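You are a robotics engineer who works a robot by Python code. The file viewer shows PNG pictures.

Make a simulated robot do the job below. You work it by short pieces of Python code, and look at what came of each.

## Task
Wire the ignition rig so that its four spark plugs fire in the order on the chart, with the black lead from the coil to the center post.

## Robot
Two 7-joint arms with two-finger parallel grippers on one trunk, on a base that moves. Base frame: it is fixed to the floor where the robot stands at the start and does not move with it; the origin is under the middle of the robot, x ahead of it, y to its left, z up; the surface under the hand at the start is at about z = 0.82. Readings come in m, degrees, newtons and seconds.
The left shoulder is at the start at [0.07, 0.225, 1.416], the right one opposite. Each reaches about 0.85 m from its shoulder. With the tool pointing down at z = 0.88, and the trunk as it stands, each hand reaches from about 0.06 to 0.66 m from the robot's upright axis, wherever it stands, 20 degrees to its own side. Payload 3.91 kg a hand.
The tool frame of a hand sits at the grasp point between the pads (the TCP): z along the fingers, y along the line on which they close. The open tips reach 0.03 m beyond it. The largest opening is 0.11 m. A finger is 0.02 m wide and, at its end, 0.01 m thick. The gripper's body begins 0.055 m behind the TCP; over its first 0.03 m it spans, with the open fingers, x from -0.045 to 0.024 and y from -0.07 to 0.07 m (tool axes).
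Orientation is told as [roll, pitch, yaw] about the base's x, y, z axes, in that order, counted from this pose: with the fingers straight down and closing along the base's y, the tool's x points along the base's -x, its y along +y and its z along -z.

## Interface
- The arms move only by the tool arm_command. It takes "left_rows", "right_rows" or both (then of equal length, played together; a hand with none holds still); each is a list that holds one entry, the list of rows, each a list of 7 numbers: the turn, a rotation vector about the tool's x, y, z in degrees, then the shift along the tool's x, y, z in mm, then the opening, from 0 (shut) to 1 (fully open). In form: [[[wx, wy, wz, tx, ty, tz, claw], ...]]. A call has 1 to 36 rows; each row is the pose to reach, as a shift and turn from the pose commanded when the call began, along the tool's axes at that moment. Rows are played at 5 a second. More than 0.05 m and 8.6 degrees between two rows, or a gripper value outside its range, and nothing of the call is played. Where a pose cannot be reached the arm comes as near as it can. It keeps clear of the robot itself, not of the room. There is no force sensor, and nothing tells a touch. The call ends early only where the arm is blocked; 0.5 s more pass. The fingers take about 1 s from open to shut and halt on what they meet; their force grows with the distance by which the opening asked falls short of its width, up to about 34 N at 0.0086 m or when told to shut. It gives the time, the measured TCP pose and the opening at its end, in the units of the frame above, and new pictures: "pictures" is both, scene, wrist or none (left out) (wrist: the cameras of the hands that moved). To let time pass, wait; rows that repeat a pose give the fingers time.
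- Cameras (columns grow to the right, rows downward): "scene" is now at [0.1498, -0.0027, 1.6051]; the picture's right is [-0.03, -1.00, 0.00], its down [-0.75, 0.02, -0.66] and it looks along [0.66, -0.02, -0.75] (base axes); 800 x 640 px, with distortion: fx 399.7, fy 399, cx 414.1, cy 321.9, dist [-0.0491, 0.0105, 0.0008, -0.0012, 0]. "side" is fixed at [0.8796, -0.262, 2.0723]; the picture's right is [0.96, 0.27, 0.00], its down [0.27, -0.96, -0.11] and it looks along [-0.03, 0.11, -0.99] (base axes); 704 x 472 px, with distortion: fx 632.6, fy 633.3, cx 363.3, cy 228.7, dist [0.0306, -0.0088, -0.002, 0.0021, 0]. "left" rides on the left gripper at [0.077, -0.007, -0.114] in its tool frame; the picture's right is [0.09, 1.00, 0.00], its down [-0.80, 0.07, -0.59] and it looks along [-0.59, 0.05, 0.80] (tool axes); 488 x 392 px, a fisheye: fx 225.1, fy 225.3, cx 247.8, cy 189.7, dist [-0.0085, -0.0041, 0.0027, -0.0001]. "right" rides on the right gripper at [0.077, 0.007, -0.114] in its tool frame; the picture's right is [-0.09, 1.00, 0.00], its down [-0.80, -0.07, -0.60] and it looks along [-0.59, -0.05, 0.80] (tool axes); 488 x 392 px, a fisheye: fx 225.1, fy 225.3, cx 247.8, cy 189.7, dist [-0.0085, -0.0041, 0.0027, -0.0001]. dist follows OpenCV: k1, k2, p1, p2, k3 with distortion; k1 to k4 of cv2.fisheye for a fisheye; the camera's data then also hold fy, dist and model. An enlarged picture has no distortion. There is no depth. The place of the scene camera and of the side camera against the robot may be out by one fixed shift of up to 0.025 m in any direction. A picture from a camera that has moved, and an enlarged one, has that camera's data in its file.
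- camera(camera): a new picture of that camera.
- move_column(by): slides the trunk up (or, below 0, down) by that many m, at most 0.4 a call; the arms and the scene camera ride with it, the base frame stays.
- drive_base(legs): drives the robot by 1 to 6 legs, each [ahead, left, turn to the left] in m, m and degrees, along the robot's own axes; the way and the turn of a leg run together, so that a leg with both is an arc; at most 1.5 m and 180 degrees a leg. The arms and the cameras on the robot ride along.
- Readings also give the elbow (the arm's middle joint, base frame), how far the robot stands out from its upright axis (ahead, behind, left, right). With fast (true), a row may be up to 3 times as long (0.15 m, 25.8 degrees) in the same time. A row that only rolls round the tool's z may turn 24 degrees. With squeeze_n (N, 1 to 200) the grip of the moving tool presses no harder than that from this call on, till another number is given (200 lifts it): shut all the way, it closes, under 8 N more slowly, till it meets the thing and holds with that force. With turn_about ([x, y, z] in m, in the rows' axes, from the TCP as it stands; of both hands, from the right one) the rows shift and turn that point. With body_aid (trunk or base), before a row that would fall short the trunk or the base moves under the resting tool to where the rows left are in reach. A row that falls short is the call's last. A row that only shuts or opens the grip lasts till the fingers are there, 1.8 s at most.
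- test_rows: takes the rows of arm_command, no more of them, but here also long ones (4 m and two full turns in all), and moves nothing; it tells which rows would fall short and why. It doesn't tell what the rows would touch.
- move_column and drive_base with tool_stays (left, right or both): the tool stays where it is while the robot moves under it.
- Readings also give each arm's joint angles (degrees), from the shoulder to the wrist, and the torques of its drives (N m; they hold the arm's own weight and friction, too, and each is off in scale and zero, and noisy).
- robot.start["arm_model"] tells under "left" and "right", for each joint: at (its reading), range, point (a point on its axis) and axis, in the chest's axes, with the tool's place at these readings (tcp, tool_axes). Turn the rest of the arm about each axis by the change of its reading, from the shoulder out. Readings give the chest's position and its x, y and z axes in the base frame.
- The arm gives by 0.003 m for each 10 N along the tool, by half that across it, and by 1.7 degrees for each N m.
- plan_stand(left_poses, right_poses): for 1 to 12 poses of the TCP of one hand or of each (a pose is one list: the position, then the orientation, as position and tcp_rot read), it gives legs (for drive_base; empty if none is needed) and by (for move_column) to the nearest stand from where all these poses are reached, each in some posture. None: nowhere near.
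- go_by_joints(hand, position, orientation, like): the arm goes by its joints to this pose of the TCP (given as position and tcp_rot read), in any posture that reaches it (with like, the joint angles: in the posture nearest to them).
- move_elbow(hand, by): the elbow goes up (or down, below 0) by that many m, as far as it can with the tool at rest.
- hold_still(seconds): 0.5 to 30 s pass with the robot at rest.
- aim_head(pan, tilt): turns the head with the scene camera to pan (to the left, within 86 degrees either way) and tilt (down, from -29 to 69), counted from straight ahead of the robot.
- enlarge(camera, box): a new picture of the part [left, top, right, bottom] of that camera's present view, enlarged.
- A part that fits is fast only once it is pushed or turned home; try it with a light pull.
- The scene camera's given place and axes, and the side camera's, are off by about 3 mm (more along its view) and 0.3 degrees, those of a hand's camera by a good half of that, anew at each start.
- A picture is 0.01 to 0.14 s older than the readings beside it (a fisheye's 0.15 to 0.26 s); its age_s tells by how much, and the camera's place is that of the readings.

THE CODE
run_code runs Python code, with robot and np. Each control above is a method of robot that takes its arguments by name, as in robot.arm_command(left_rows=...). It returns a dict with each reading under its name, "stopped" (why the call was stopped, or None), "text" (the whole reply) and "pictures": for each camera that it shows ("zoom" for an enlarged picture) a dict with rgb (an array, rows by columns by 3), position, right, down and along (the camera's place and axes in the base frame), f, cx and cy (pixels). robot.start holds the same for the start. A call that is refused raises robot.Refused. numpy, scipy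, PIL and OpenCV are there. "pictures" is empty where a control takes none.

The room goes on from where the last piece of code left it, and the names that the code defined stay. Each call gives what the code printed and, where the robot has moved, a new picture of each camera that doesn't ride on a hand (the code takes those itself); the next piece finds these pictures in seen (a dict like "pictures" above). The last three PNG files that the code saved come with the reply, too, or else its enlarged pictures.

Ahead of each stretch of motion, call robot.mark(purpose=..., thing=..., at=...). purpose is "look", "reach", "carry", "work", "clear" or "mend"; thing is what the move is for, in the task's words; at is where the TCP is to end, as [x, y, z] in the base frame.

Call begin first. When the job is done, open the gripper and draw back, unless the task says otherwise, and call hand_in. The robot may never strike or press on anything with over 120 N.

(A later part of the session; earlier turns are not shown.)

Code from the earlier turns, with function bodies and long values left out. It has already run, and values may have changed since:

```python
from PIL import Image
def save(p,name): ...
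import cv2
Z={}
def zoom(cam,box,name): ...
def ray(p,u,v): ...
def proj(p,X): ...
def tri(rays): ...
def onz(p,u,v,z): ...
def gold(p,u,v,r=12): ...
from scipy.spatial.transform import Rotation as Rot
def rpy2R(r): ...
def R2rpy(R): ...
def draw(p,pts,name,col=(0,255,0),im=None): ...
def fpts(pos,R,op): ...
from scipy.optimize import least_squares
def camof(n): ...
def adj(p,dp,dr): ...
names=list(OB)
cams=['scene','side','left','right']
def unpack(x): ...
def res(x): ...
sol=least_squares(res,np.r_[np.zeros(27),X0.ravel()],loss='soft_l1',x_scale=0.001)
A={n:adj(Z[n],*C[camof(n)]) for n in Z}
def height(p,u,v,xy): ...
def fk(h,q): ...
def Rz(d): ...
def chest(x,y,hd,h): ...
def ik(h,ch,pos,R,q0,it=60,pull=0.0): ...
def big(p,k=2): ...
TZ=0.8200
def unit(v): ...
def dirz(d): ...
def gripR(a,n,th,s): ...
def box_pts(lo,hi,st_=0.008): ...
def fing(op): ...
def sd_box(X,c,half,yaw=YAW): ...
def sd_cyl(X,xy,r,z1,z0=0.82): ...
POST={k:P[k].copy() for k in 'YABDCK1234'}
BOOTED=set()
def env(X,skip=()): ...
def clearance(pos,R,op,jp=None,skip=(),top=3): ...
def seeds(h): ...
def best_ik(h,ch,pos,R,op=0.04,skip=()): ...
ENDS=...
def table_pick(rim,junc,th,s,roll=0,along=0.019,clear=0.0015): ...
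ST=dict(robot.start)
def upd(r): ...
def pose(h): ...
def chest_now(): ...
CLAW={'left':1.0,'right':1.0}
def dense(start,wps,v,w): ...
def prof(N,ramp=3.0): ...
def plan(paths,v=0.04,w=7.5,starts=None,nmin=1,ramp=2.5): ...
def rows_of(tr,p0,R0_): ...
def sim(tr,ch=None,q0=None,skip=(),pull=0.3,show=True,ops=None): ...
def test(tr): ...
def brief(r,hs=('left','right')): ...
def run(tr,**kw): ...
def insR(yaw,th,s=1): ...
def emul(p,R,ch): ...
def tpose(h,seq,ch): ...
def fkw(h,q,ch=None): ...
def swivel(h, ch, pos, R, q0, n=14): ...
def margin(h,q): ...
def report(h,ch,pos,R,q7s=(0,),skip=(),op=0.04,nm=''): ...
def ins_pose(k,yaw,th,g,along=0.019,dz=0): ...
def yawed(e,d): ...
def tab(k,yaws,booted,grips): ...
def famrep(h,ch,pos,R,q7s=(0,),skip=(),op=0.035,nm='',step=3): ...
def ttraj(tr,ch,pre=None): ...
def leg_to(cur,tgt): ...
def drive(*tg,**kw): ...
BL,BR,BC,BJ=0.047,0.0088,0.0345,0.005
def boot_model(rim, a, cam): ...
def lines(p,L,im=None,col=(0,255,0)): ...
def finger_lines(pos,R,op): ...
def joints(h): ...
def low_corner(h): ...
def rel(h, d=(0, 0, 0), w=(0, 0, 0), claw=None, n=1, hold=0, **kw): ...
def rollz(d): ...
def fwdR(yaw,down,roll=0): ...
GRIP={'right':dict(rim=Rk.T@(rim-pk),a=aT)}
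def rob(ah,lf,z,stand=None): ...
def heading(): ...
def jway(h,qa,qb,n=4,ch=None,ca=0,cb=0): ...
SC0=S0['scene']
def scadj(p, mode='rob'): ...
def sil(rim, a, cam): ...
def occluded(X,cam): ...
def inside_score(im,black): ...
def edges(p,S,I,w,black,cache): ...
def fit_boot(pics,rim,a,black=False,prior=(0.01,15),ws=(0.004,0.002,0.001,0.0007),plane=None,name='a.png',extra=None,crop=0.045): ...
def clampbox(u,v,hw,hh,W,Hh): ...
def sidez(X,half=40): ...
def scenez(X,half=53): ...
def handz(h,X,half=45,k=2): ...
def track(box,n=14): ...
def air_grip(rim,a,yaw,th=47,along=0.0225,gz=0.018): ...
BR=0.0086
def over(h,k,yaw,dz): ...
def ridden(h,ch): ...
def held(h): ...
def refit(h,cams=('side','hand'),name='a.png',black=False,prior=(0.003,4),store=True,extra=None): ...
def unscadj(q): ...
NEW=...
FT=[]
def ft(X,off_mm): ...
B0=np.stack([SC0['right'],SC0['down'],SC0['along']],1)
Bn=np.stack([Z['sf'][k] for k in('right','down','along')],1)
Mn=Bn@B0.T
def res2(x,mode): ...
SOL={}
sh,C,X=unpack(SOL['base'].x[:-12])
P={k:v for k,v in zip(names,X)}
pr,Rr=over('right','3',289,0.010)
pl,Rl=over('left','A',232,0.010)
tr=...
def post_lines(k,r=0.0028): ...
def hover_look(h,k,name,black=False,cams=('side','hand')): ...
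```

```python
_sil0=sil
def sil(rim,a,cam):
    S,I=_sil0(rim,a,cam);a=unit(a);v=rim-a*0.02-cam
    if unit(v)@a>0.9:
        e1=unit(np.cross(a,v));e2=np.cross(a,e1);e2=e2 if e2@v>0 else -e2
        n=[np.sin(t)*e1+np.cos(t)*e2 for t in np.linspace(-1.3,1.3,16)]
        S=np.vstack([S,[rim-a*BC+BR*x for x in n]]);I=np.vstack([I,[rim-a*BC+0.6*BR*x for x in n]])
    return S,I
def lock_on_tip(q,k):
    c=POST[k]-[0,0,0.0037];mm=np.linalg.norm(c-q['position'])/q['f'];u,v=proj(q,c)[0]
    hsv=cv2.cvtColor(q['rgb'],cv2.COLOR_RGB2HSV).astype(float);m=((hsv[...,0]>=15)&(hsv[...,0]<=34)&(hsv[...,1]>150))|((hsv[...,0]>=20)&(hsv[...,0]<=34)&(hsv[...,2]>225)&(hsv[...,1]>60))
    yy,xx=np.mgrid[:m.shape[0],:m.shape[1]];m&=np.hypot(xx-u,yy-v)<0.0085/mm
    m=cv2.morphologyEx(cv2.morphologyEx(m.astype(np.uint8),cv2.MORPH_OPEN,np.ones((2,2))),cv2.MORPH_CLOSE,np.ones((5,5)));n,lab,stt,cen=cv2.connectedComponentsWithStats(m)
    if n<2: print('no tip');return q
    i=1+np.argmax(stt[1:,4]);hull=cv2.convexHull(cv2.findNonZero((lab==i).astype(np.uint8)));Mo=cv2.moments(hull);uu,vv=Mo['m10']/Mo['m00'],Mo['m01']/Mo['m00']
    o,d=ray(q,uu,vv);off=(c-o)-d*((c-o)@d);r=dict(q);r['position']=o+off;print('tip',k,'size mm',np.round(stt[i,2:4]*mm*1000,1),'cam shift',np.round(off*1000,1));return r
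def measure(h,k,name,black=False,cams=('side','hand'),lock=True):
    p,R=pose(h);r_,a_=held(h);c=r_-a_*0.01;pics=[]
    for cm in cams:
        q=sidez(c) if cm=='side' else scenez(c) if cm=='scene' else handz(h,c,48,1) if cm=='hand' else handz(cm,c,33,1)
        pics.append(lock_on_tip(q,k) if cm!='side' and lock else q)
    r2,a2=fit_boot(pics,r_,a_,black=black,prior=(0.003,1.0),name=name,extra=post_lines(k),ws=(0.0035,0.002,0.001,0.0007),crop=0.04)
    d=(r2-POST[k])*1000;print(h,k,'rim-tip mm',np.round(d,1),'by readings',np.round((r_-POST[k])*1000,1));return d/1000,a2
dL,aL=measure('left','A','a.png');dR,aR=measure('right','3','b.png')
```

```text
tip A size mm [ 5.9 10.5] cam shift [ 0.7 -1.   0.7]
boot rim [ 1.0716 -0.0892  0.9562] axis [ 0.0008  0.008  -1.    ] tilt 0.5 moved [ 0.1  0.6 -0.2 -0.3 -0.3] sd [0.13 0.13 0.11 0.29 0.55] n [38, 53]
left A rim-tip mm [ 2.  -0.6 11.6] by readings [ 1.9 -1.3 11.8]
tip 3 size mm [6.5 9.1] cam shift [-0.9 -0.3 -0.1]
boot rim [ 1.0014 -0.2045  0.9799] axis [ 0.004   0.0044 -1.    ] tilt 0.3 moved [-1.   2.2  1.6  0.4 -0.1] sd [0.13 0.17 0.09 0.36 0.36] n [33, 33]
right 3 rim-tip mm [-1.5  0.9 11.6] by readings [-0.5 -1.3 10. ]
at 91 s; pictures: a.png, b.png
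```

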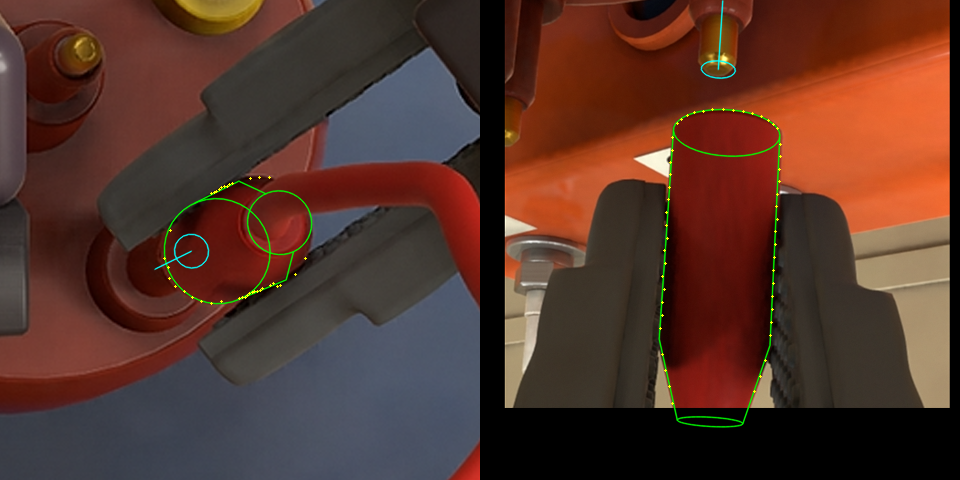

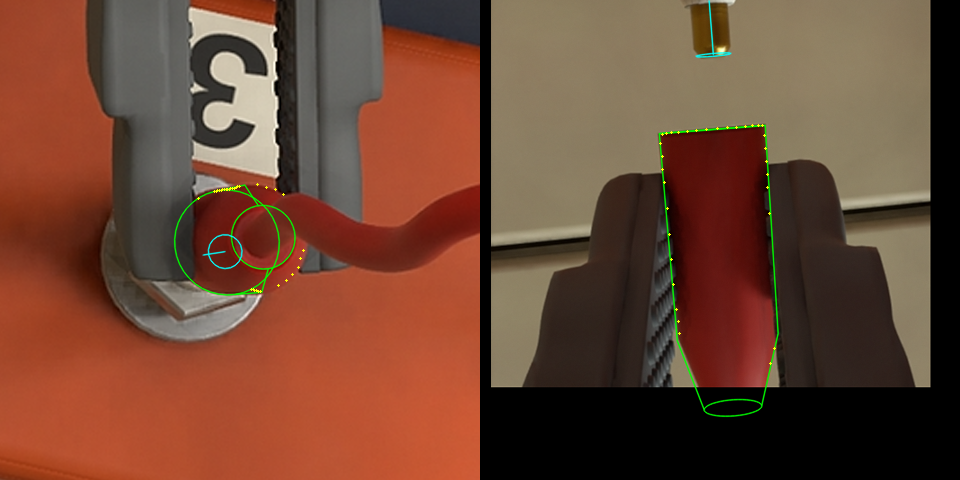

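```python
def steps(seqs,**kw):
    # seqs: hand -> list of (dx,dy,dz in mm, claw), from the commanded pose, base axes
    rows={}
    for h,s in seqs.items():
        R=pose(h)[1];rows[h+'_rows']=[[[0,0,0,*(R.T@np.array(x[:3],float)).round(2).tolist(),float(x[3])] for x in s]];CLAW[h]=s[-1][3]
    before={h:pose(h) for h in seqs};tq={h:np.array(ST[h+'_joint torques']) for h in seqs}
    r=upd(robot.arm_command(**rows,**kw));print('t',r['time'],'stopped',r['stopped'])
    if r['stopped']:print(r['text'])
    for h,s in seqs.items():
        p,R=pose(h);print(' ',h,'moved',np.round((p-before[h][0])*1000,1),'asked',np.round(s[-1][:3],1),'turn',np.round(np.degrees(Rot.from_matrix(R@before[h][1].T).as_rotvec()),1),'op',ST[h+'_opening'],'tau',ST[h+'_joint torques'],'dF',np.round(force(h,np.array(ST[h+'_joint torques'])-tq[h]),1))
    return r
def force(h,dt):
    ch=chest_now();p,R,pts,axs=fk(h,ST[h+'_joint angles']);pp=p+R@np.array([0,0,0.025]);J=np.cross(axs,pp-pts)
    return -ch[1]@np.linalg.lstsq(J,dt,rcond=None)[0]
def down(d,depth):
    x,y=-d[0]*1000,-d[1]*1000;z0=d[2]*1000;zs=np.arange(4,-depth-0.1,-4.0).tolist()
    if zs[-1]>-depth: zs.append(-depth)
    return [(x*.7,y*.7,-2,0),(x,y,-(z0-6)*1.0,0)]+[(x,y,-(z0-z),0) for z in zs[1:]]
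dL=np.array([0.0019,-0.0009,0.0116]);dR=np.array([-0.0012,0.0011,0.0116])
robot.mark(purpose='work',thing='red lead boots onto post A and spark plug 3',at=(pose('left')[0]-[0,0,0.041]).tolist())
TAU0={h:np.array(ST[h+'_joint torques']) for h in('left','right')};print(TAU0)
steps({'left':down(dL,20),'right':down(dR,20)})
def depth_look(hk,name='a.png'):
    tiles=[]
    for h,k in hk:
        q=handz(h,POST[k]-[0,0,0.02],40,1);q=big(q,1.5);q['rgb']=(255*(q['rgb']/255.)**0.7).astype(np.uint8)
        u=unit(np.cross(q['along'],[0,0,1]));L=[[POST[k]-[0,0,d]+u*s*0.0105,POST[k]-[0,0,d]+u*s*(0.015 if round(d*1000)%10==0 else 0.0125)] for d in np.arange(0,0.0451,0.005) for s in(1,-1)]
        tiles.append(lines(q,L))
    Image.fromarray(np.hstack(tiles)).save(name)
depth_look([('left','A'),('right','3')])
```

```text
{'left': array([12.93, -0.73,  6.33,  6.22,  1.28,  0.32, -0.13]), 'right': array([11.52, -3.19, -0.72,  9.29, -0.21,  1.02,  0.19])}
t 93.1 stopped None
  left moved [ -0.9   1.5 -31.9] asked [ -1.9   0.9 -31.6] turn [ 0.   0.  -0.1] op 0.0164 tau [11.38, -0.62, 5.72, 5.38, 0.99, 0.34, -0.03] dF [0.7 0.4 3. ]
  right moved [  4.    0.6 -28.1] asked [  1.2  -1.1 -31.6] turn [-1.  -0.2 -0.1] op 0.0157 tau [6.37, -1.71, 0.19, 5.72, 0.28, -0.52, 0.21] dF [ 1.3 -3.6  5.9]
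at 93 s; pictures: scene, side, a.png
```

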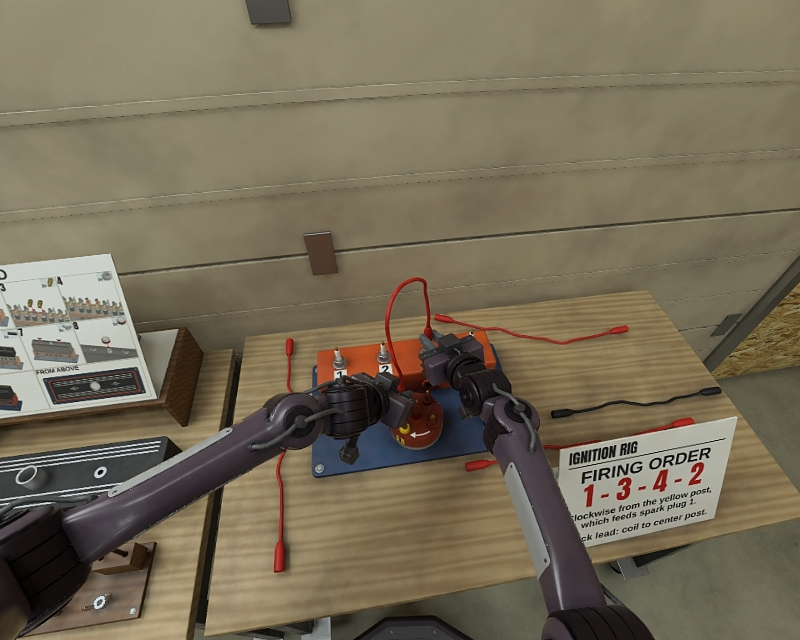

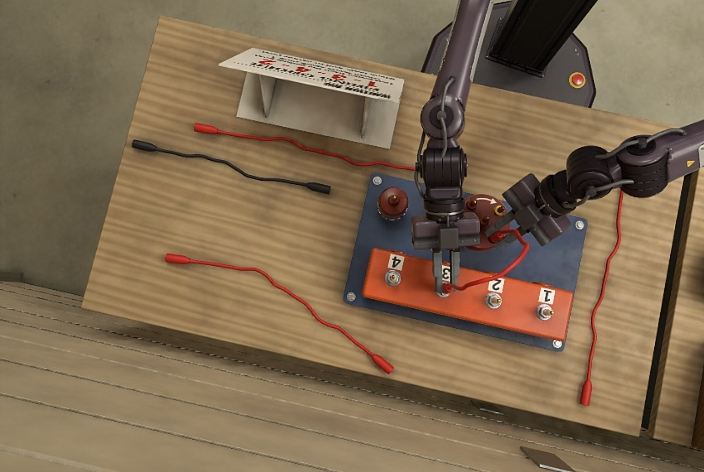

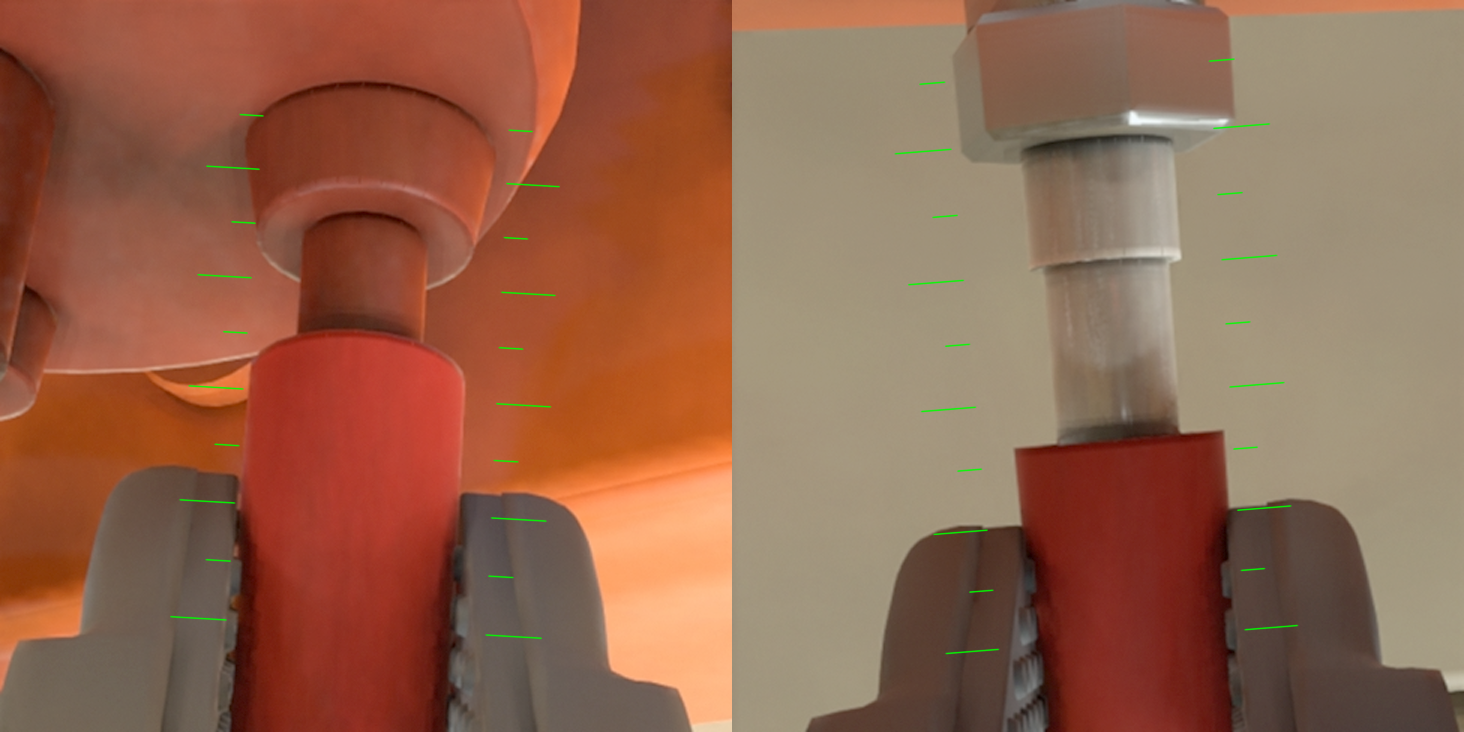

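```python
steps({'left':[(0,0,-z,0) for z in(4,8,11,13)],'right':[(0,0,-z,0) for z in(4,8,11,13)]})
for h in TAU0: print(h,'force since hover',np.round(force(h,np.array(ST[h+'_joint torques'])-TAU0[h]),1))
depth_look([('left','A'),('right','3')])
```

```text
t 94.3 stopped None
  left moved [ 0.7 -1.  -7.6] asked [  0   0 -13] turn [-0.4  0.3  0.1] op 0.0164 tau [8.04, -0.3, 3.35, 2.71, -0.02, -0.07, -0.06] dF [2.7 2.3 9.2]
  right moved [-2.4 -0.5 -8. ] asked [  0   0 -13] turn [-0.7 -0.2  0.1] op 0.0157 tau [2.67, -0.3, 0.77, 1.72, 0.69, -1.76, 0.18] dF [-0.1  2.9  8.4]
left force since hover [ 3.4  2.7 12.2]
right force since hover [ 1.2 -0.6 14.2]
at 94 s; pictures: scene, side, a.png
```

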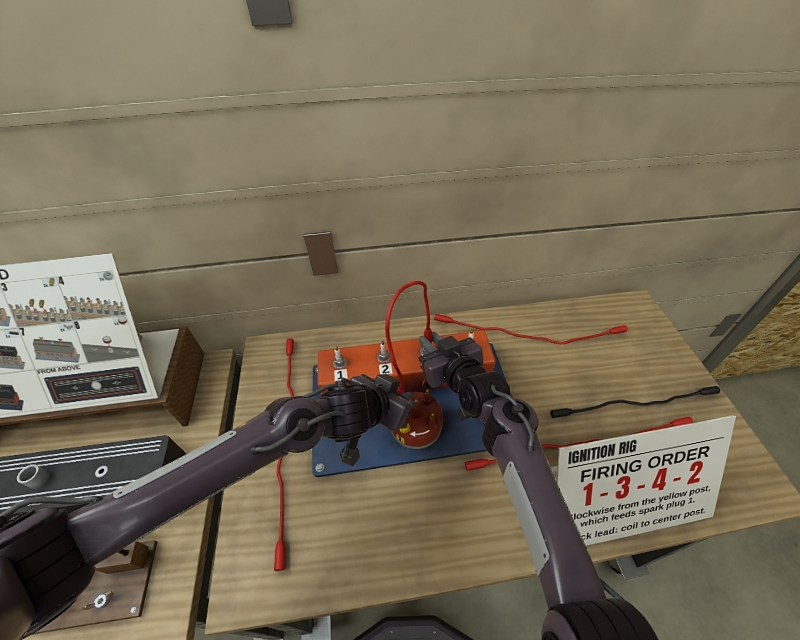

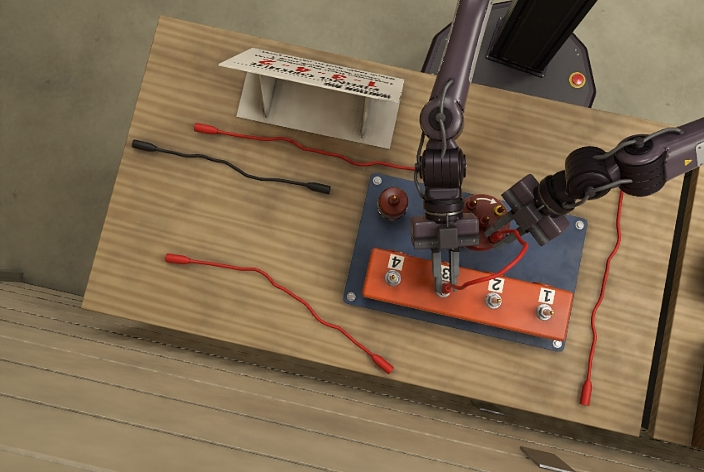

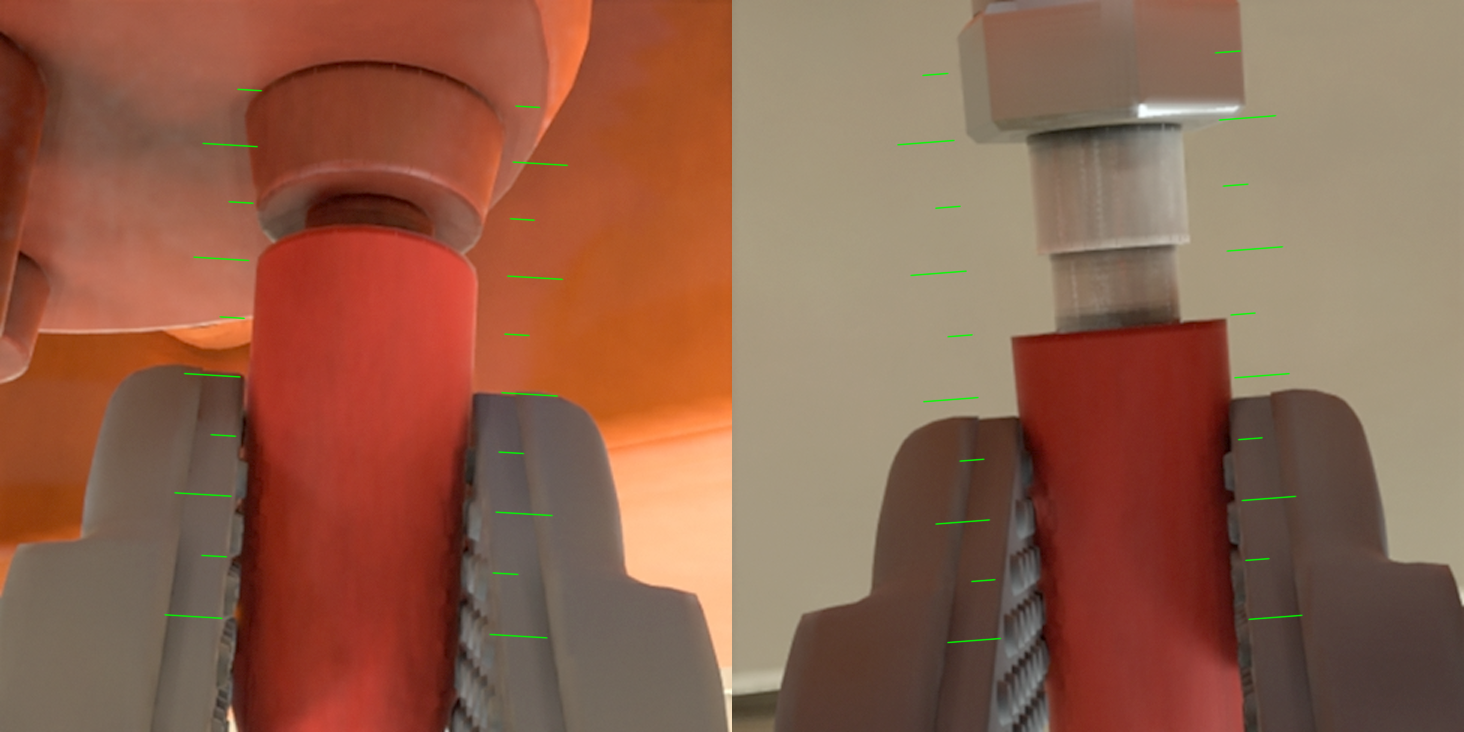

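```python
steps({'left':[(0,0,-z,0) for z in(2,4,5)],'right':[(0,0,-z,0) for z in(3,6,8)]})
for h in TAU0: print(h,'force since hover',np.round(force(h,np.array(ST[h+'_joint torques'])-TAU0[h]),1))
depth_look([('left','A'),('right','3')])
```

```text
t 95.0 stopped None
  left moved [-0.4  0.3 -2.1] asked [ 0  0 -5] turn [ 0.   0.2 -0.1] op 0.0164 tau [6.7, -0.14, 1.39, 2.2, -0.3, -0.01, -0.12] dF [ 0.5 -1.   2.5]
  right moved [ 0.7  0.1 -6.7] asked [ 0  0 -8] turn [-0.1  0.1 -0.5] op 0.0157 tau [1.84, -0.46, 0.36, -0.06, 0.54, -2.05, 0.11] dF [-1.7  3.9  4.3]
left force since hover [ 3.9  1.7 14.8]
right force since hover [-0.5  3.4 18.5]
at 95 s; pictures: scene, side, a.png
```

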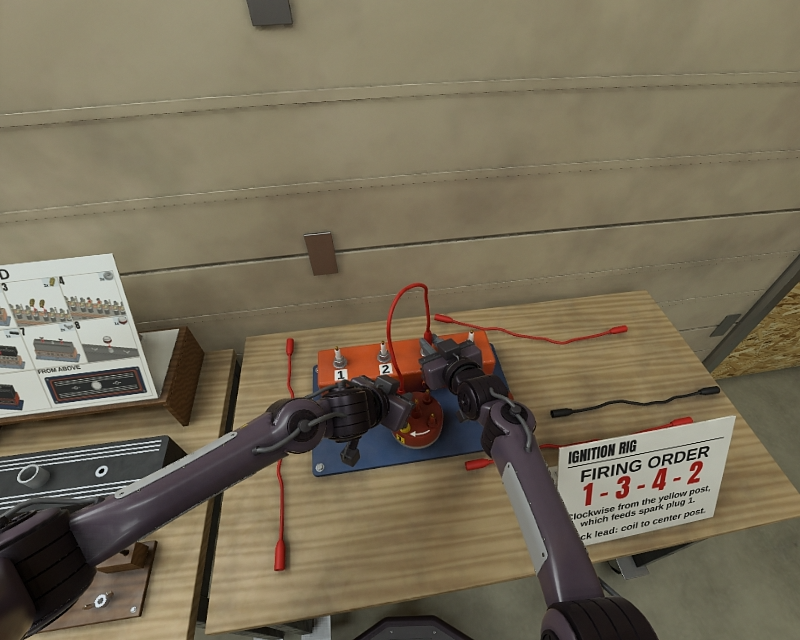

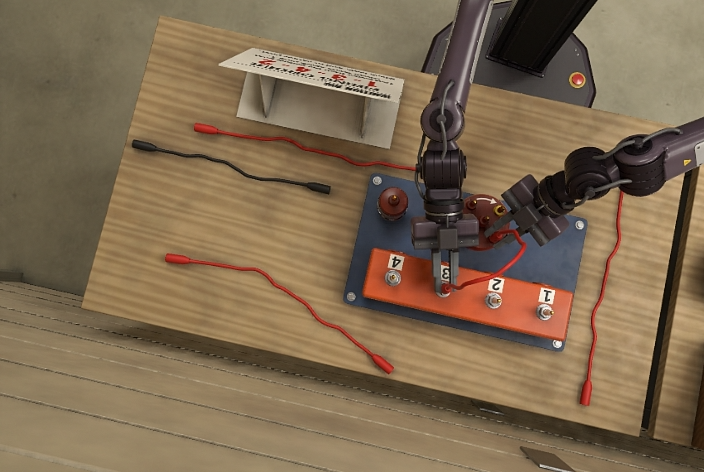

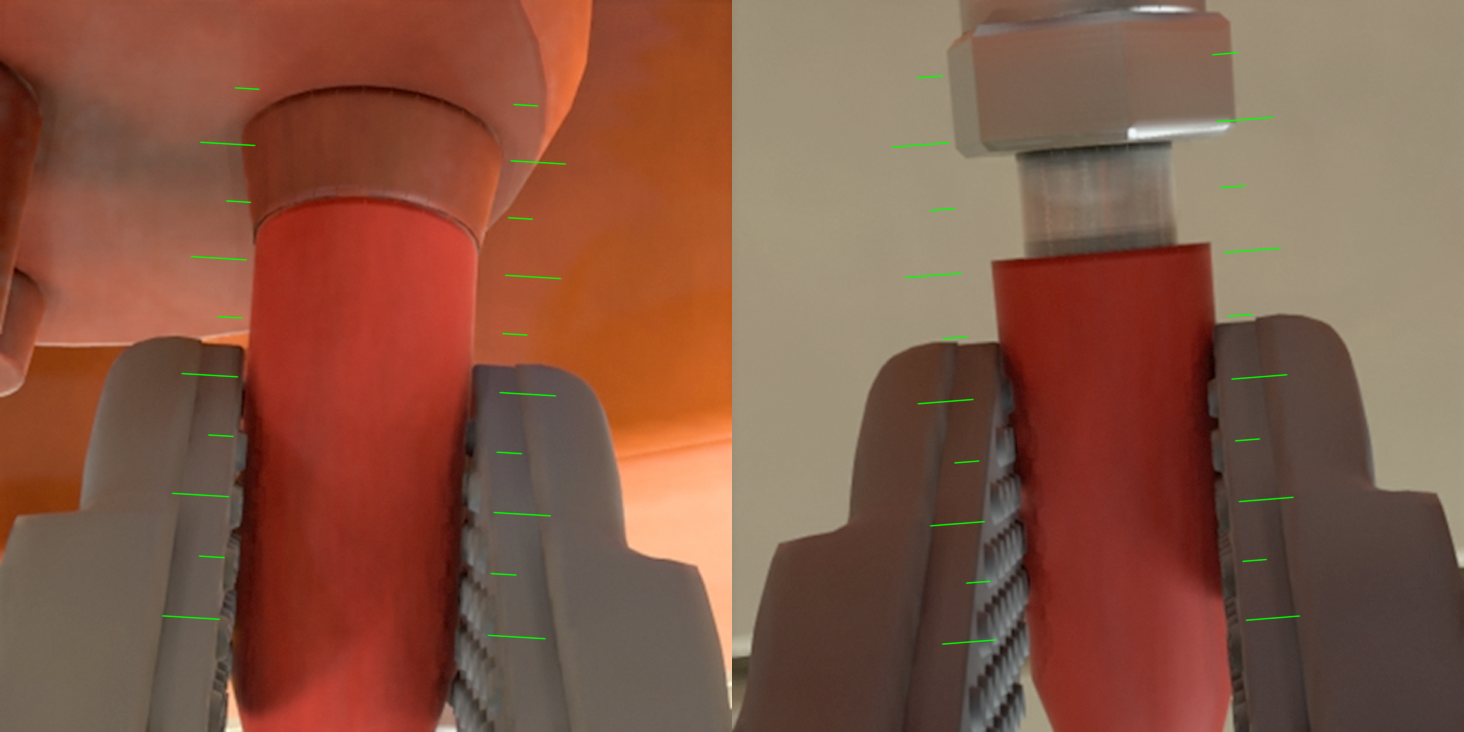

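```python
steps({'left':[(0,0,-2,0),(0,0,-3,0)],'right':[(0,0,-2,0),(0,0,-3,0)]})
for h in TAU0: print(h,'force since hover',np.round(force(h,np.array(ST[h+'_joint torques'])-TAU0[h]),1))
depth_look([('left','A'),('right','3')],'a.png')
steps({'left':[(0,0,z,0) for z in(4,8,11.5)],'right':[(0,0,z,0) for z in(5,10,14.5)]})
for h in TAU0: print(h,'force since hover',np.round(force(h,np.array(ST[h+'_joint torques'])-TAU0[h]),1))
depth_look([('left','A'),('right','3')],'b.png')
```

```text
t 95.7 stopped None
  left moved [-0.1  0.1  0. ] asked [ 0  0 -3] turn [-0.2  0.   0. ] op 0.0164 tau [3.41, -0.56, 0.17, 0.95, -0.87, -0.06, -0.07] dF [2.1 0.3 5.7]
  right moved [ 0.   0.1 -0.2] asked [ 0  0 -3] turn [-0.2 -0.  -0.1] op 0.0157 tau [0.63, -0.33, 0.03, -1.91, 0.68, -2.66, 0.11] dF [-1.2  3.4  4.5]
left force since hover [ 6.1  2.1 20.5]
right force since hover [-1.8  6.8 23. ]
t 96.6 stopped None
  left moved [-0.1 -0.4  0.2] asked [ 0.   0.  11.5] turn [ 0.7 -0.4  0.2] op 0.0164 tau [11.4, -0.53, 5.78, 5.08, 1.16, 0.32, -0.08] dF [ -4.9  -0.5 -16.6]
  right moved [ 0.5 -1.1  0.1] asked [ 0.   0.  14.5] turn [1.8 0.3 0. ] op 0.0157 tau [10.53, -3.22, -0.65, 8.75, 0.04, 0.75, 0.2] dF [  1.8  -7.3 -22.1]
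left force since hover [1.1 1.3 3.8]
right force since hover [ 0.  -0.9  0.8]
at 97 s; pictures: scene, side, a.png, b.png
```

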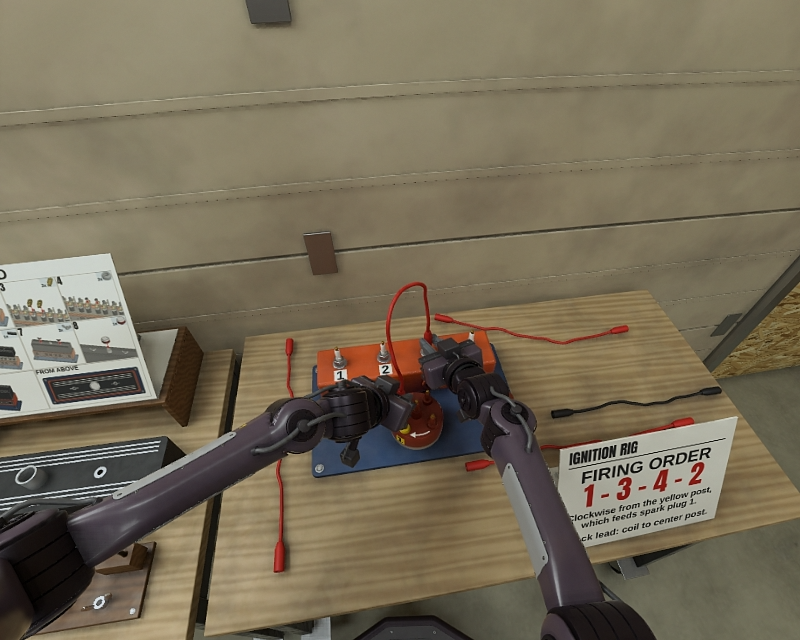

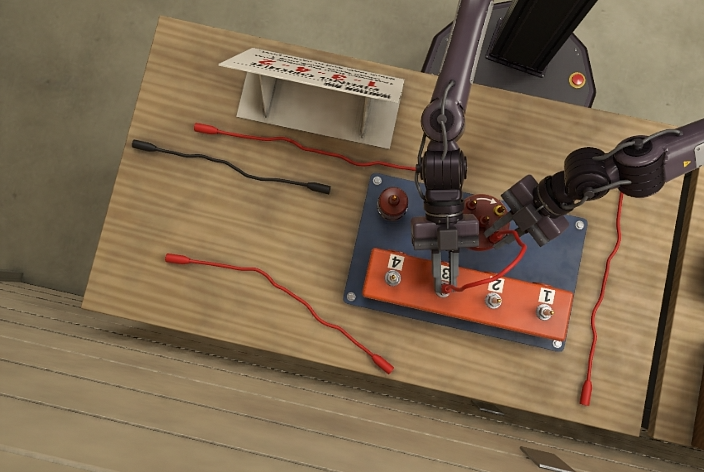

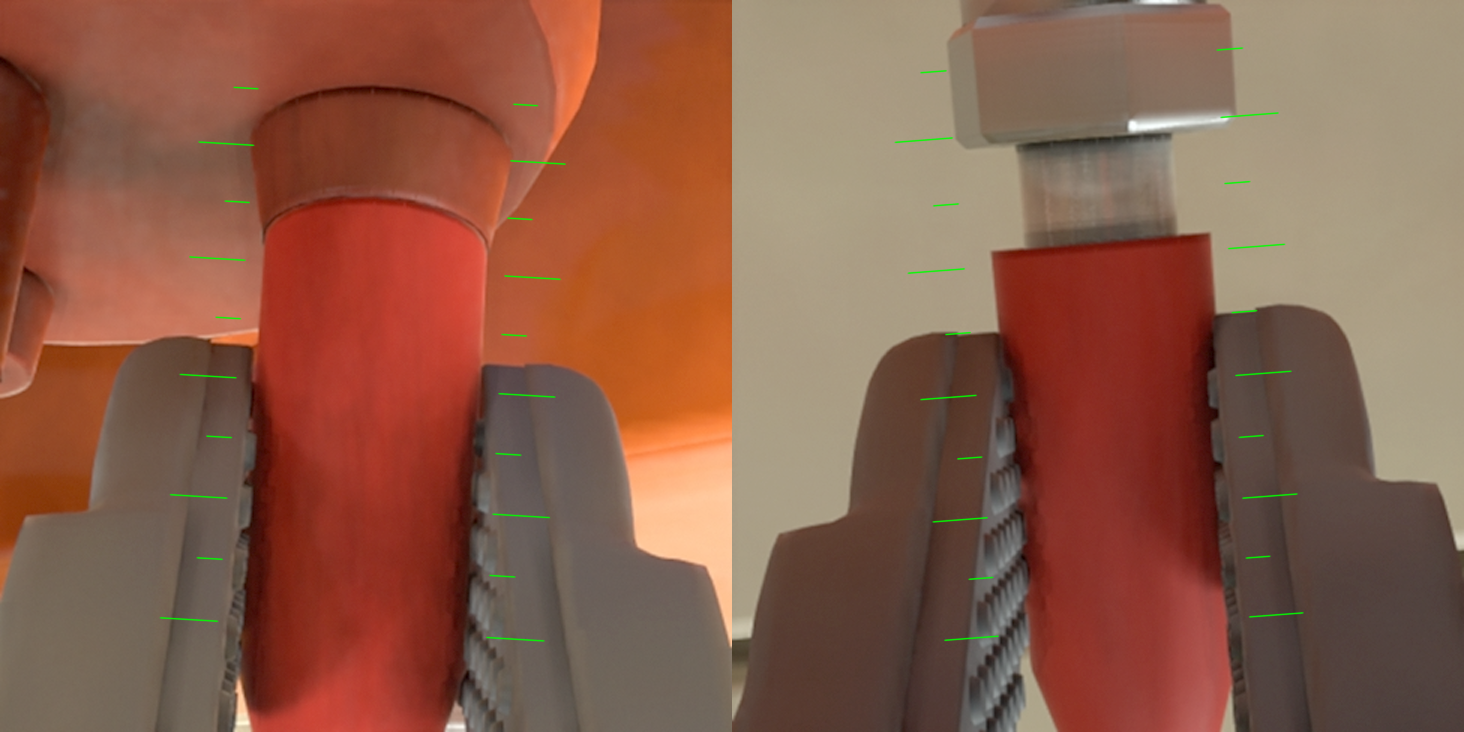

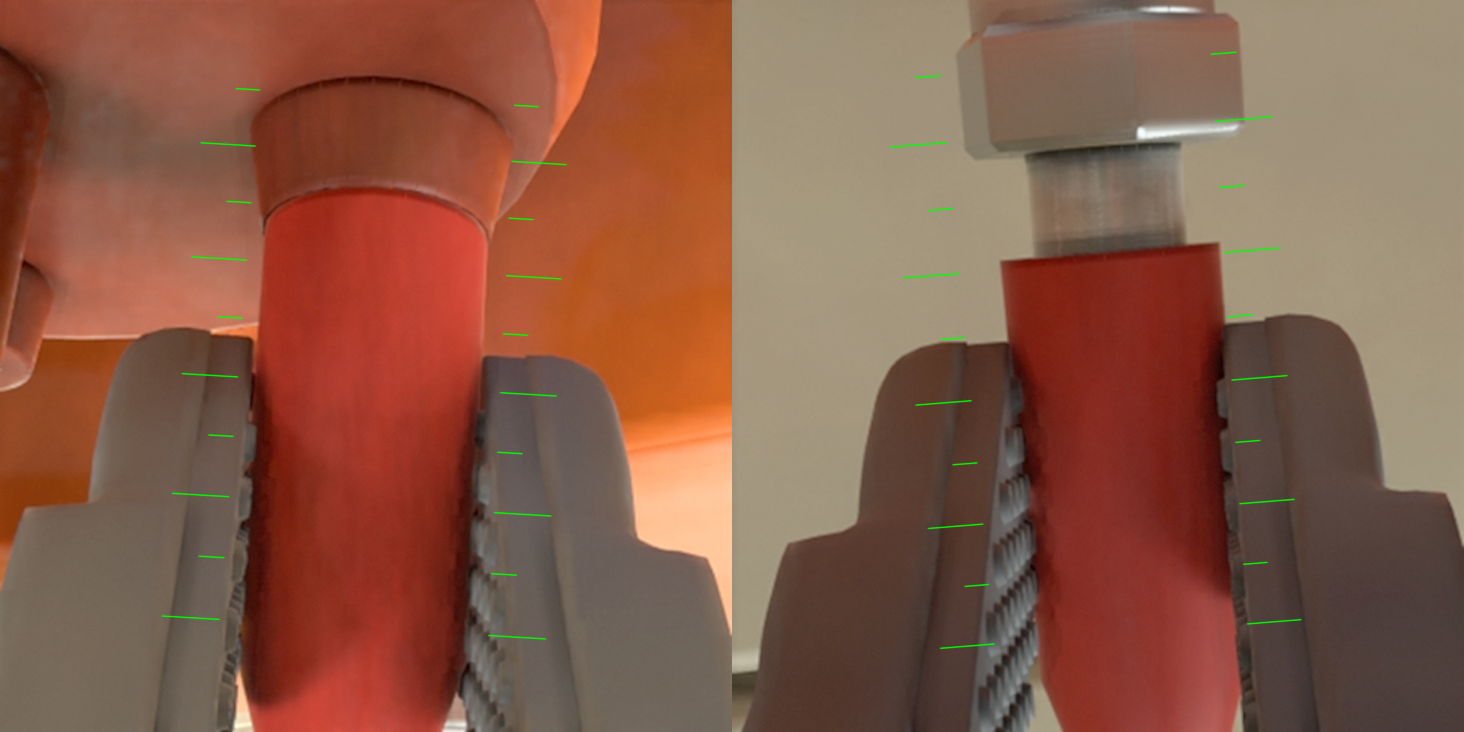

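```python
steps({'left':[(0,0,2,0),(0,0,3.5,0)],'right':[(0,0,2,0),(0,0,3,0)]})
for h in TAU0: print(h,'force since hover',np.round(force(h,np.array(ST[h+'_joint torques'])-TAU0[h]),1))
depth_look([('left','A'),('right','3')],'b.png')
q=sidez([0.5,-0.285,0.83],40);rim=np.r_[ENDS['R2n'][0],TZ+0.009];a=unit(np.r_[np.array(ENDS['R2n'][0])-ENDS['R2n'][1],0])
def fit_table(e,pics,black=False,name='a.png'):
    rim=np.r_[ENDS[e][0],TZ+0.0087];a=unit(np.r_[np.array(ENDS[e][0])-ENDS[e][1],0])
    r_,a_=fit_boot(pics,rim,a,black=black,prior=(0.005,8),plane=(rim,np.array([0,0,1.])),name=name)
    ENDS[e]=(r_[:2],(r_-a_*BL)[:2]);return r_,a_
fit_table('R2n',[q])
for stand in((0.80,0.29,-85,0),(0.80,0.33,-72,0),(0.78,0.27,-90,0)):
    ch=chest(*stand);print(stand)
    for th in(30,35): famrep('right',ch,*table_pick(*ENDS['R2n'],th,1)[:2],(-120,),nm='R2n %d'%th,step=4)
```

```text
t 97.2 stopped None
  left moved [-0.1 -0.1  0.1] asked [0.  0.  3.5] turn [ 0.2 -0.1 -0.2] op 0.0164 tau [15.27, -1.06, 8.08, 8.61, 1.87, 0.84, -0.05] dF [ -3.5  -4.1 -11.7]
  right moved [ 0.  -0.2  0.3] asked [0 0 3] turn [0.5 0.  0.1] op 0.0157 tau [14.49, -2.88, 0.37, 12.4, 0.08, 2.04, 0.2] dF [ 2.6 -0.7 -6.9]
left force since hover [-2.4 -2.9 -7.9]
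right force since hover [ 2.6 -1.6 -6.1]
boot rim [ 0.4708 -0.2886  0.8281] axis [-0.9908 -0.1352 -0.0026] tilt 89.9 moved [ 1.1 -0.  -0.6  0.1  0.7] sd [0.46 0.17 1.4  0.62 0.44] n [54]
(0.8, 0.29, -85, 0)
R2n 30 right 26
     [  61.   12. -116.   25.  -61.  -15.   22.] [ 0.56 -0.06  1.26] [(0.062, 'body', 'table'), (0.094, 'wrist', 'table')]
     [ 52.  19. -77.  29. -57. -45.  -1.] [ 0.52 -0.04  1.24] [(0.062, 'body', 'table'), (0.094, 'wrist', 'table')]
     [ 38.  22. -47.  41. -38. -68. -31.] [0.5  0.01 1.2 ] [(0.062, 'body', 'table'), (0.094, 'wrist', 'table')]
     [ 28.  18. -33.  48.  -4. -75. -68.] [0.51 0.04 1.17] [(0.062, 'body', 'table'), (0.066, 'fore', 'chart')]
     [  27.    9.  -24.   43.   33.  -70. -107.] [0.56 0.05 1.16] [(0.054, 'fore', 'chart'), (0.062, 'body', 'table')]
     [  34.   -3.    1.   30.   56.  -49. -139.] [0.62 0.02 1.18] [(0.062, 'body', 'table'), (0.082, 'fore', 'chart')]
     [  43.  -10.   38.   25.   61.  -18. -163.] [ 0.64 -0.01  1.21] [(0.062, 'body', 'table'), (0.094, 'wrist', 'table')]
R2n 35 right 27
     [  58.    5. -117.   14.  -62.  -17.   20.] [ 0.59 -0.05  1.25] [(0.055, 'body', 'table'), (0.087, 'wrist', 'table')]
     [ 52.  15. -80.  25. -56. -49.  -1.] [ 0.54 -0.04  1.24] [(0.055, 'body', 'table'), (0.087, 'wrist', 'table')]
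     [ 39.  20. -51.  39. -35. -70. -30.] [0.51 0.   1.2 ] [(0.055, 'body', 'table'), (0.087, 'wrist', 'table')]
     [ 30.  18. -40.  46.   1. -76. -68.] [0.52 0.04 1.17] [(0.055, 'body', 'table'), (0.066, 'fore', 'chart')]
     [  29.    8.  -30.   38.   37.  -69. -106.] [0.56 0.04 1.16] [(0.055, 'body', 'table'), (0.056, 'fore', 'chart')]
     [  37.   -4.   -3.   23.   57.  -45. -135.] [0.62 0.01 1.19] [(0.055, 'body', 'table'), (0.087, 'wrist', 'table')]
     [  47.   -8.   35.   13.   62.  -13. -156.] [ 0.63 -0.02  1.22] [(0.055, 'body', 'table'), (0.087, 'wrist', 'table')]
(0.8, 0.33, -72, 0)
R2n 30 right 25
     [  59.   29. -108.   31.  -60.  -17.   22.] [ 0.56 -0.06  1.27] [(0.062, 'body', 'table'), (0.094, 'wrist', 'table')]
     [ 46.  33. -68.  34. -57. -45.  -1.] [ 0.53 -0.04  1.24] [(0.062, 'body', 'table'), (0.094, 'wrist', 'table')]
     [ 31.  33. -34.  43. -40. -66. -30.] [0.51 0.01 1.2 ] [(0.062, 'body', 'table'), (0.094, 'wrist', 'table')]
     [ 21.  27. -18.  51.  -7. -74. -67.] [0.52 0.05 1.17] [(0.062, 'body', 'table'), (0.066, 'fore', 'chart')]
     [  21.   17.  -10.   47.   30.  -70. -106.] [0.56 0.05 1.16] [(0.051, 'fore', 'chart'), (0.062, 'body', 'table')]
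     [  30.    6.   12.   36.   55.  -51. -141.] [0.63 0.02 1.17] [(0.062, 'body', 'table'), (0.074, 'fore', 'chart')]
     [  41.   -1.   47.   31.   60.  -21. -167.] [ 0.66 -0.01  1.2 ] [(0.062, 'body', 'table'), (0.094, 'wrist', 'table')]
R2n 35 right 26
     [  57.   24. -110.   25.  -61.  -19.   23.] [ 0.58 -0.06  1.26] [(0.055, 'body', 'table'), (0.087, 'wrist', 'table')]
     [ 47.  30. -71.  30. -56. -48.   0.] [ 0.54 -0.04  1.24] [(0.055, 'body', 'table'), (0.087, 'wrist', 'table')]
     [ 32.  32. -39.  42. -37. -69. -29.] [0.52 0.   1.2 ] [(0.055, 'body', 'table'), (0.087, 'wrist', 'table')]
     [ 23.  27. -25.  49.  -2. -75. -67.] [0.52 0.04 1.17] [(0.055, 'body', 'table'), (0.066, 'fore', 'chart')]
     [  23.   17.  -16.   43.   35.  -70. -105.] [0.57 0.04 1.16] [(0.052, 'fore', 'chart'), (0.055, 'body', 'table')]
     [  32.    6.    8.   30.   57.  -47. -138.] [0.63 0.02 1.17] [(0.055, 'body', 'table'), (0.077, 'fore', 'chart')]
     [  42.   -0.   44.   25.   61.  -16. -162.] [ 0.66 -0.01  1.2 ] [(0.055, 'body', 'table'), (0.087, 'wrist', 'table')]
(0.78, 0.27, -90, 0)
R2n 30 right 26
     [  60.    4. -117.   22.  -62.  -16.   22.] [ 0.55 -0.06  1.26] [(0.062, 'body', 'table'), (0.094, 'wrist', 'table')]
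     [ 53.  12. -79.  28. -58. -48.  -0.] [ 0.51 -0.04  1.24] [(0.062, 'body', 'table'), (0.094, 'wrist', 'table')]
     [ 39.  16. -51.  41. -37. -70. -30.] [0.49 0.01 1.2 ] [(0.062, 'body', 'table'), (0.094, 'fore', 'chart')]
     [ 30.  14. -39.  48.  -1. -76. -68.] [0.5  0.04 1.17] [(0.062, 'body', 'table'), (0.065, 'fore', 'chart')]
     [  28.    4.  -31.   42.   36.  -71. -106.] [0.54 0.04 1.16] [(0.055, 'fore', 'chart'), (0.062, 'body', 'table')]
     [  34.   -8.   -5.   28.   57.  -49. -138.] [0.6  0.02 1.18] [(0.062, 'body', 'table'), (0.084, 'fore', 'chart')]
     [  43.  -15.   32.   22.   62.  -18. -160.] [ 0.62 -0.01  1.22] [(0.062, 'body', 'table'), (0.094, 'wrist', 'table')]
R2n 35 right 24
     [  55.   -5. -115.    5.  -62.  -19.   15.] [ 0.6  -0.04  1.24] [(0.055, 'body', 'table'), (0.087, 'wrist', 'table')]
     [ 53.   8. -81.  23. -56. -51.  -0.] [ 0.53 -0.04  1.24] [(0.055, 'body', 'table'), (0.087, 'wrist', 'table')]
     [ 40.  14. -55.  39. -34. -72. -30.] [0.5 0.  1.2] [(0.055, 'body', 'table'), (0.087, 'wrist', 'table')]
     [ 32.  13. -46.  45.   3. -77. -68.] [0.5  0.03 1.17] [(0.055, 'body', 'table'), (0.065, 'fore', 'chart')]
     [  31.    3.  -36.   36.   39.  -70. -105.] [0.55 0.03 1.17] [(0.055, 'body', 'table'), (0.059, 'fore', 'chart')]
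     [  38.   -9.   -9.   20.   58.  -45. -133.] [0.61 0.   1.2 ] [(0.055, 'body', 'table'), (0.087, 'wrist', 'table')]
at 97 s; pictures: scene, side, b.png, a.png
```

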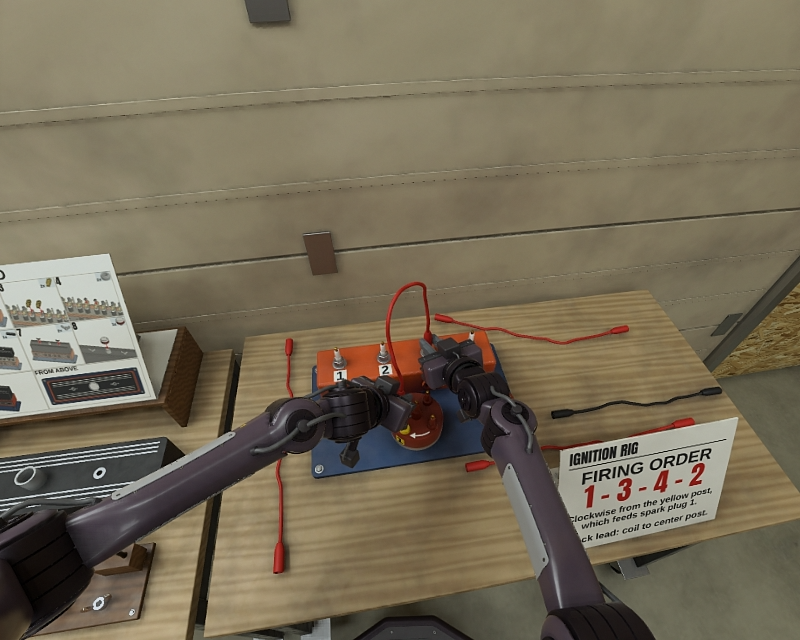

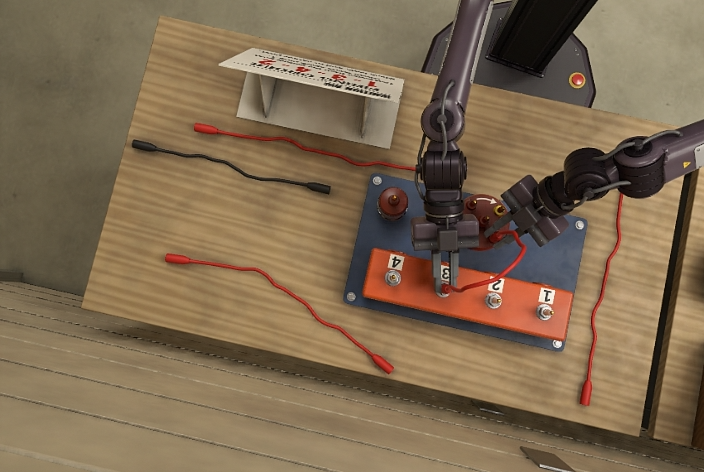

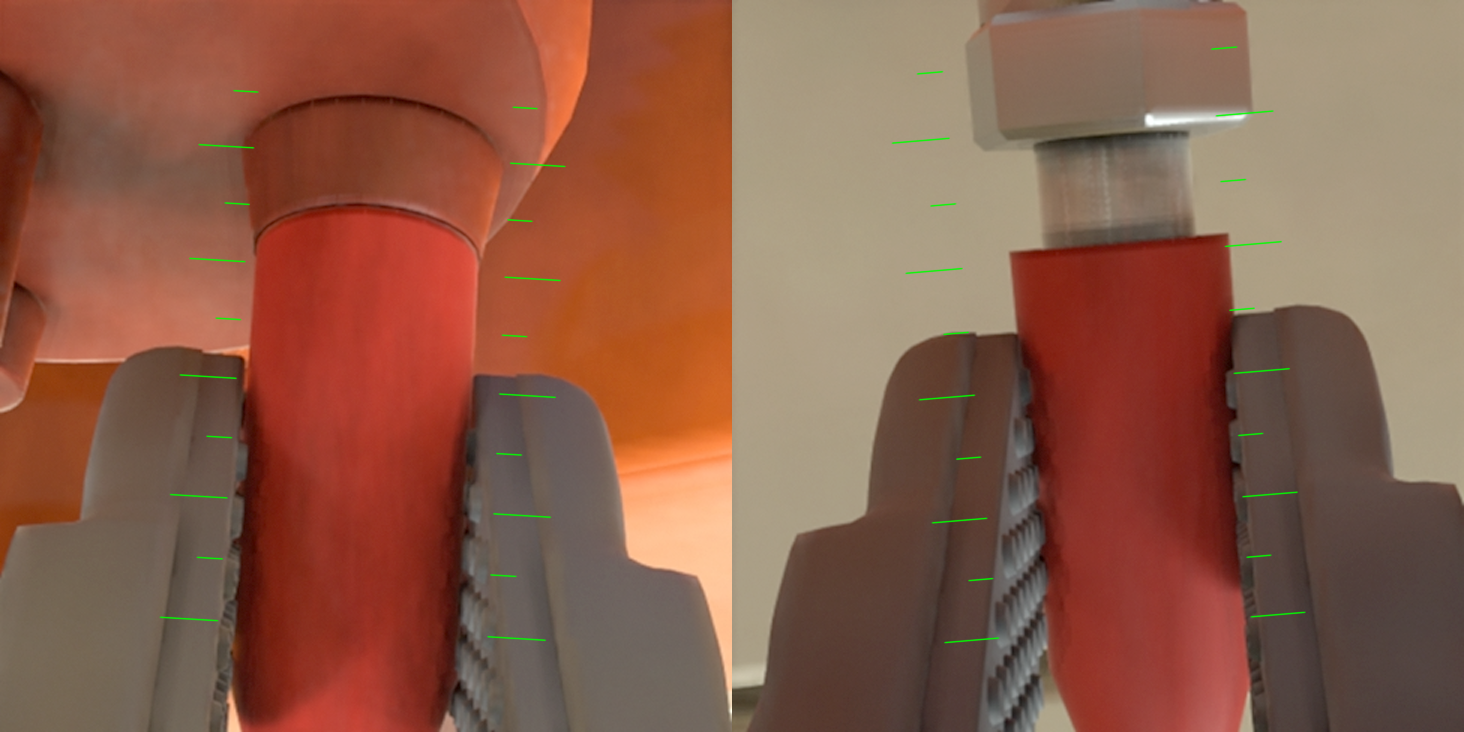

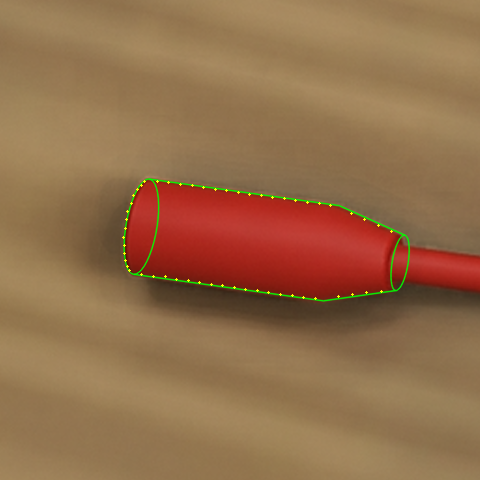

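```python
def toward(p,R,ch):
    # pose to take now so that it rides to (p,R) at stand ch
    return emul(p,R,ch)
BOOTED.update('A3')
stand2=(0.81,0.32,-76);ch2=chest(*stand2,0)
pk,Rk,gk=table_pick(*ENDS['R2n'],33,1)
pp,Rp=toward(pk+[0.01,0,0.27],table_pick(*ENDS['R2n'],28,1)[1],ch2);print(pp,R2rpy(Rp))
steps({'left':[(0,0,-5,0),(0,0,-5,0.225)],'right':[(0,0,-4.5,0),(0,0,-4.5,0.3)]})
pl,Rl=pose('left');pr,Rr=pose('right');hd=heading()
parkL=rob(0.53,0.15,1.27);RparkL=insR(hd-35,45)
tr=plan({'left':[(pl-Rl[:,2]*0.035,Rl,0.225),(pl-Rl[:,2]*0.09+[0.02,0,0.04],Rl,0.4),(parkL,RparkL,0.45)],
         'right':[(pr-Rr[:,2]*0.035,Rr,0.3),(pr+[-0.05,0.07,0.075],fwdR(280,40,-15),0.36),(pp,Rp,0.36)]})
q=sim(tr,skip=('A','3'),pull=0.05);test(tr)
tr2=plan({'right':[(pk,Rk,0.33)]},starts={'right':(pk+[0.01,0,0.27],table_pick(*ENDS['R2n'],28,1)[1],0.36)});sim(tr2,ch2,q,pull=0.05);
```

```text
[ 0.6331 -0.0165  1.1194] [  0.3096  28.0925 -10.5551]
t 98.7 stopped None
  left moved [-0.1 -0.6 -2.2] asked [ 0  0 -5] turn [-0.2  0.   0. ] op 0.0248 tau [11.9, -0.38, 5.9, 6.24, 1.16, 0.45, -0.09] dF [1.4 1.1 7.7]
  right moved [-2.   1.2 -1.1] asked [ 0.   0.  -4.5] turn [-0.4  0.   0. ] op 0.0334 tau [11.99, -3.9, -0.38, 8.5, -0.11, 0.93, 0.19] dF [-4.   7.   9.2]
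left 19 rows err 0.0 limit margin 12 q [ 58.  57. -42. 119. -72. -18. 102.] elbow [1.56 0.2  1.34] [(('fing', 'pC'), (0.005, 0)), (('fing', 'pY'), (0.012, 1)), (('fing', 'cap'), (0.015, 0)), (('fing', 'pD'), (0.076, 4))]
right 19 rows err 0.0015 limit margin 1 q [  21.   28.   -3.   92.   -3. -114.  -89.] elbow [0.73 0.31 1.17] [(('cam', 'cap'), (0.02, 0)), (('body', 'pB'), (0.021, 0)), (('body', 'pC'), (0.023, 1)), (('fore', 'chart'), (0.029, 1))]
between arms 0.048 0
test: every row is in reach
right 10 rows err 0.0 limit margin 2 q [ 24.  23. -25.  48.   3. -74. -74.] elbow [0.53 0.05 1.17] [(('body', 'table'), (0.058, 9)), (('fore', 'chart'), (0.063, 9)), (('upper', 'chart'), (0.088, 6)), (('wrist', 'table'), (0.09, 9))]
at 99 s; pictures: scene, side
```

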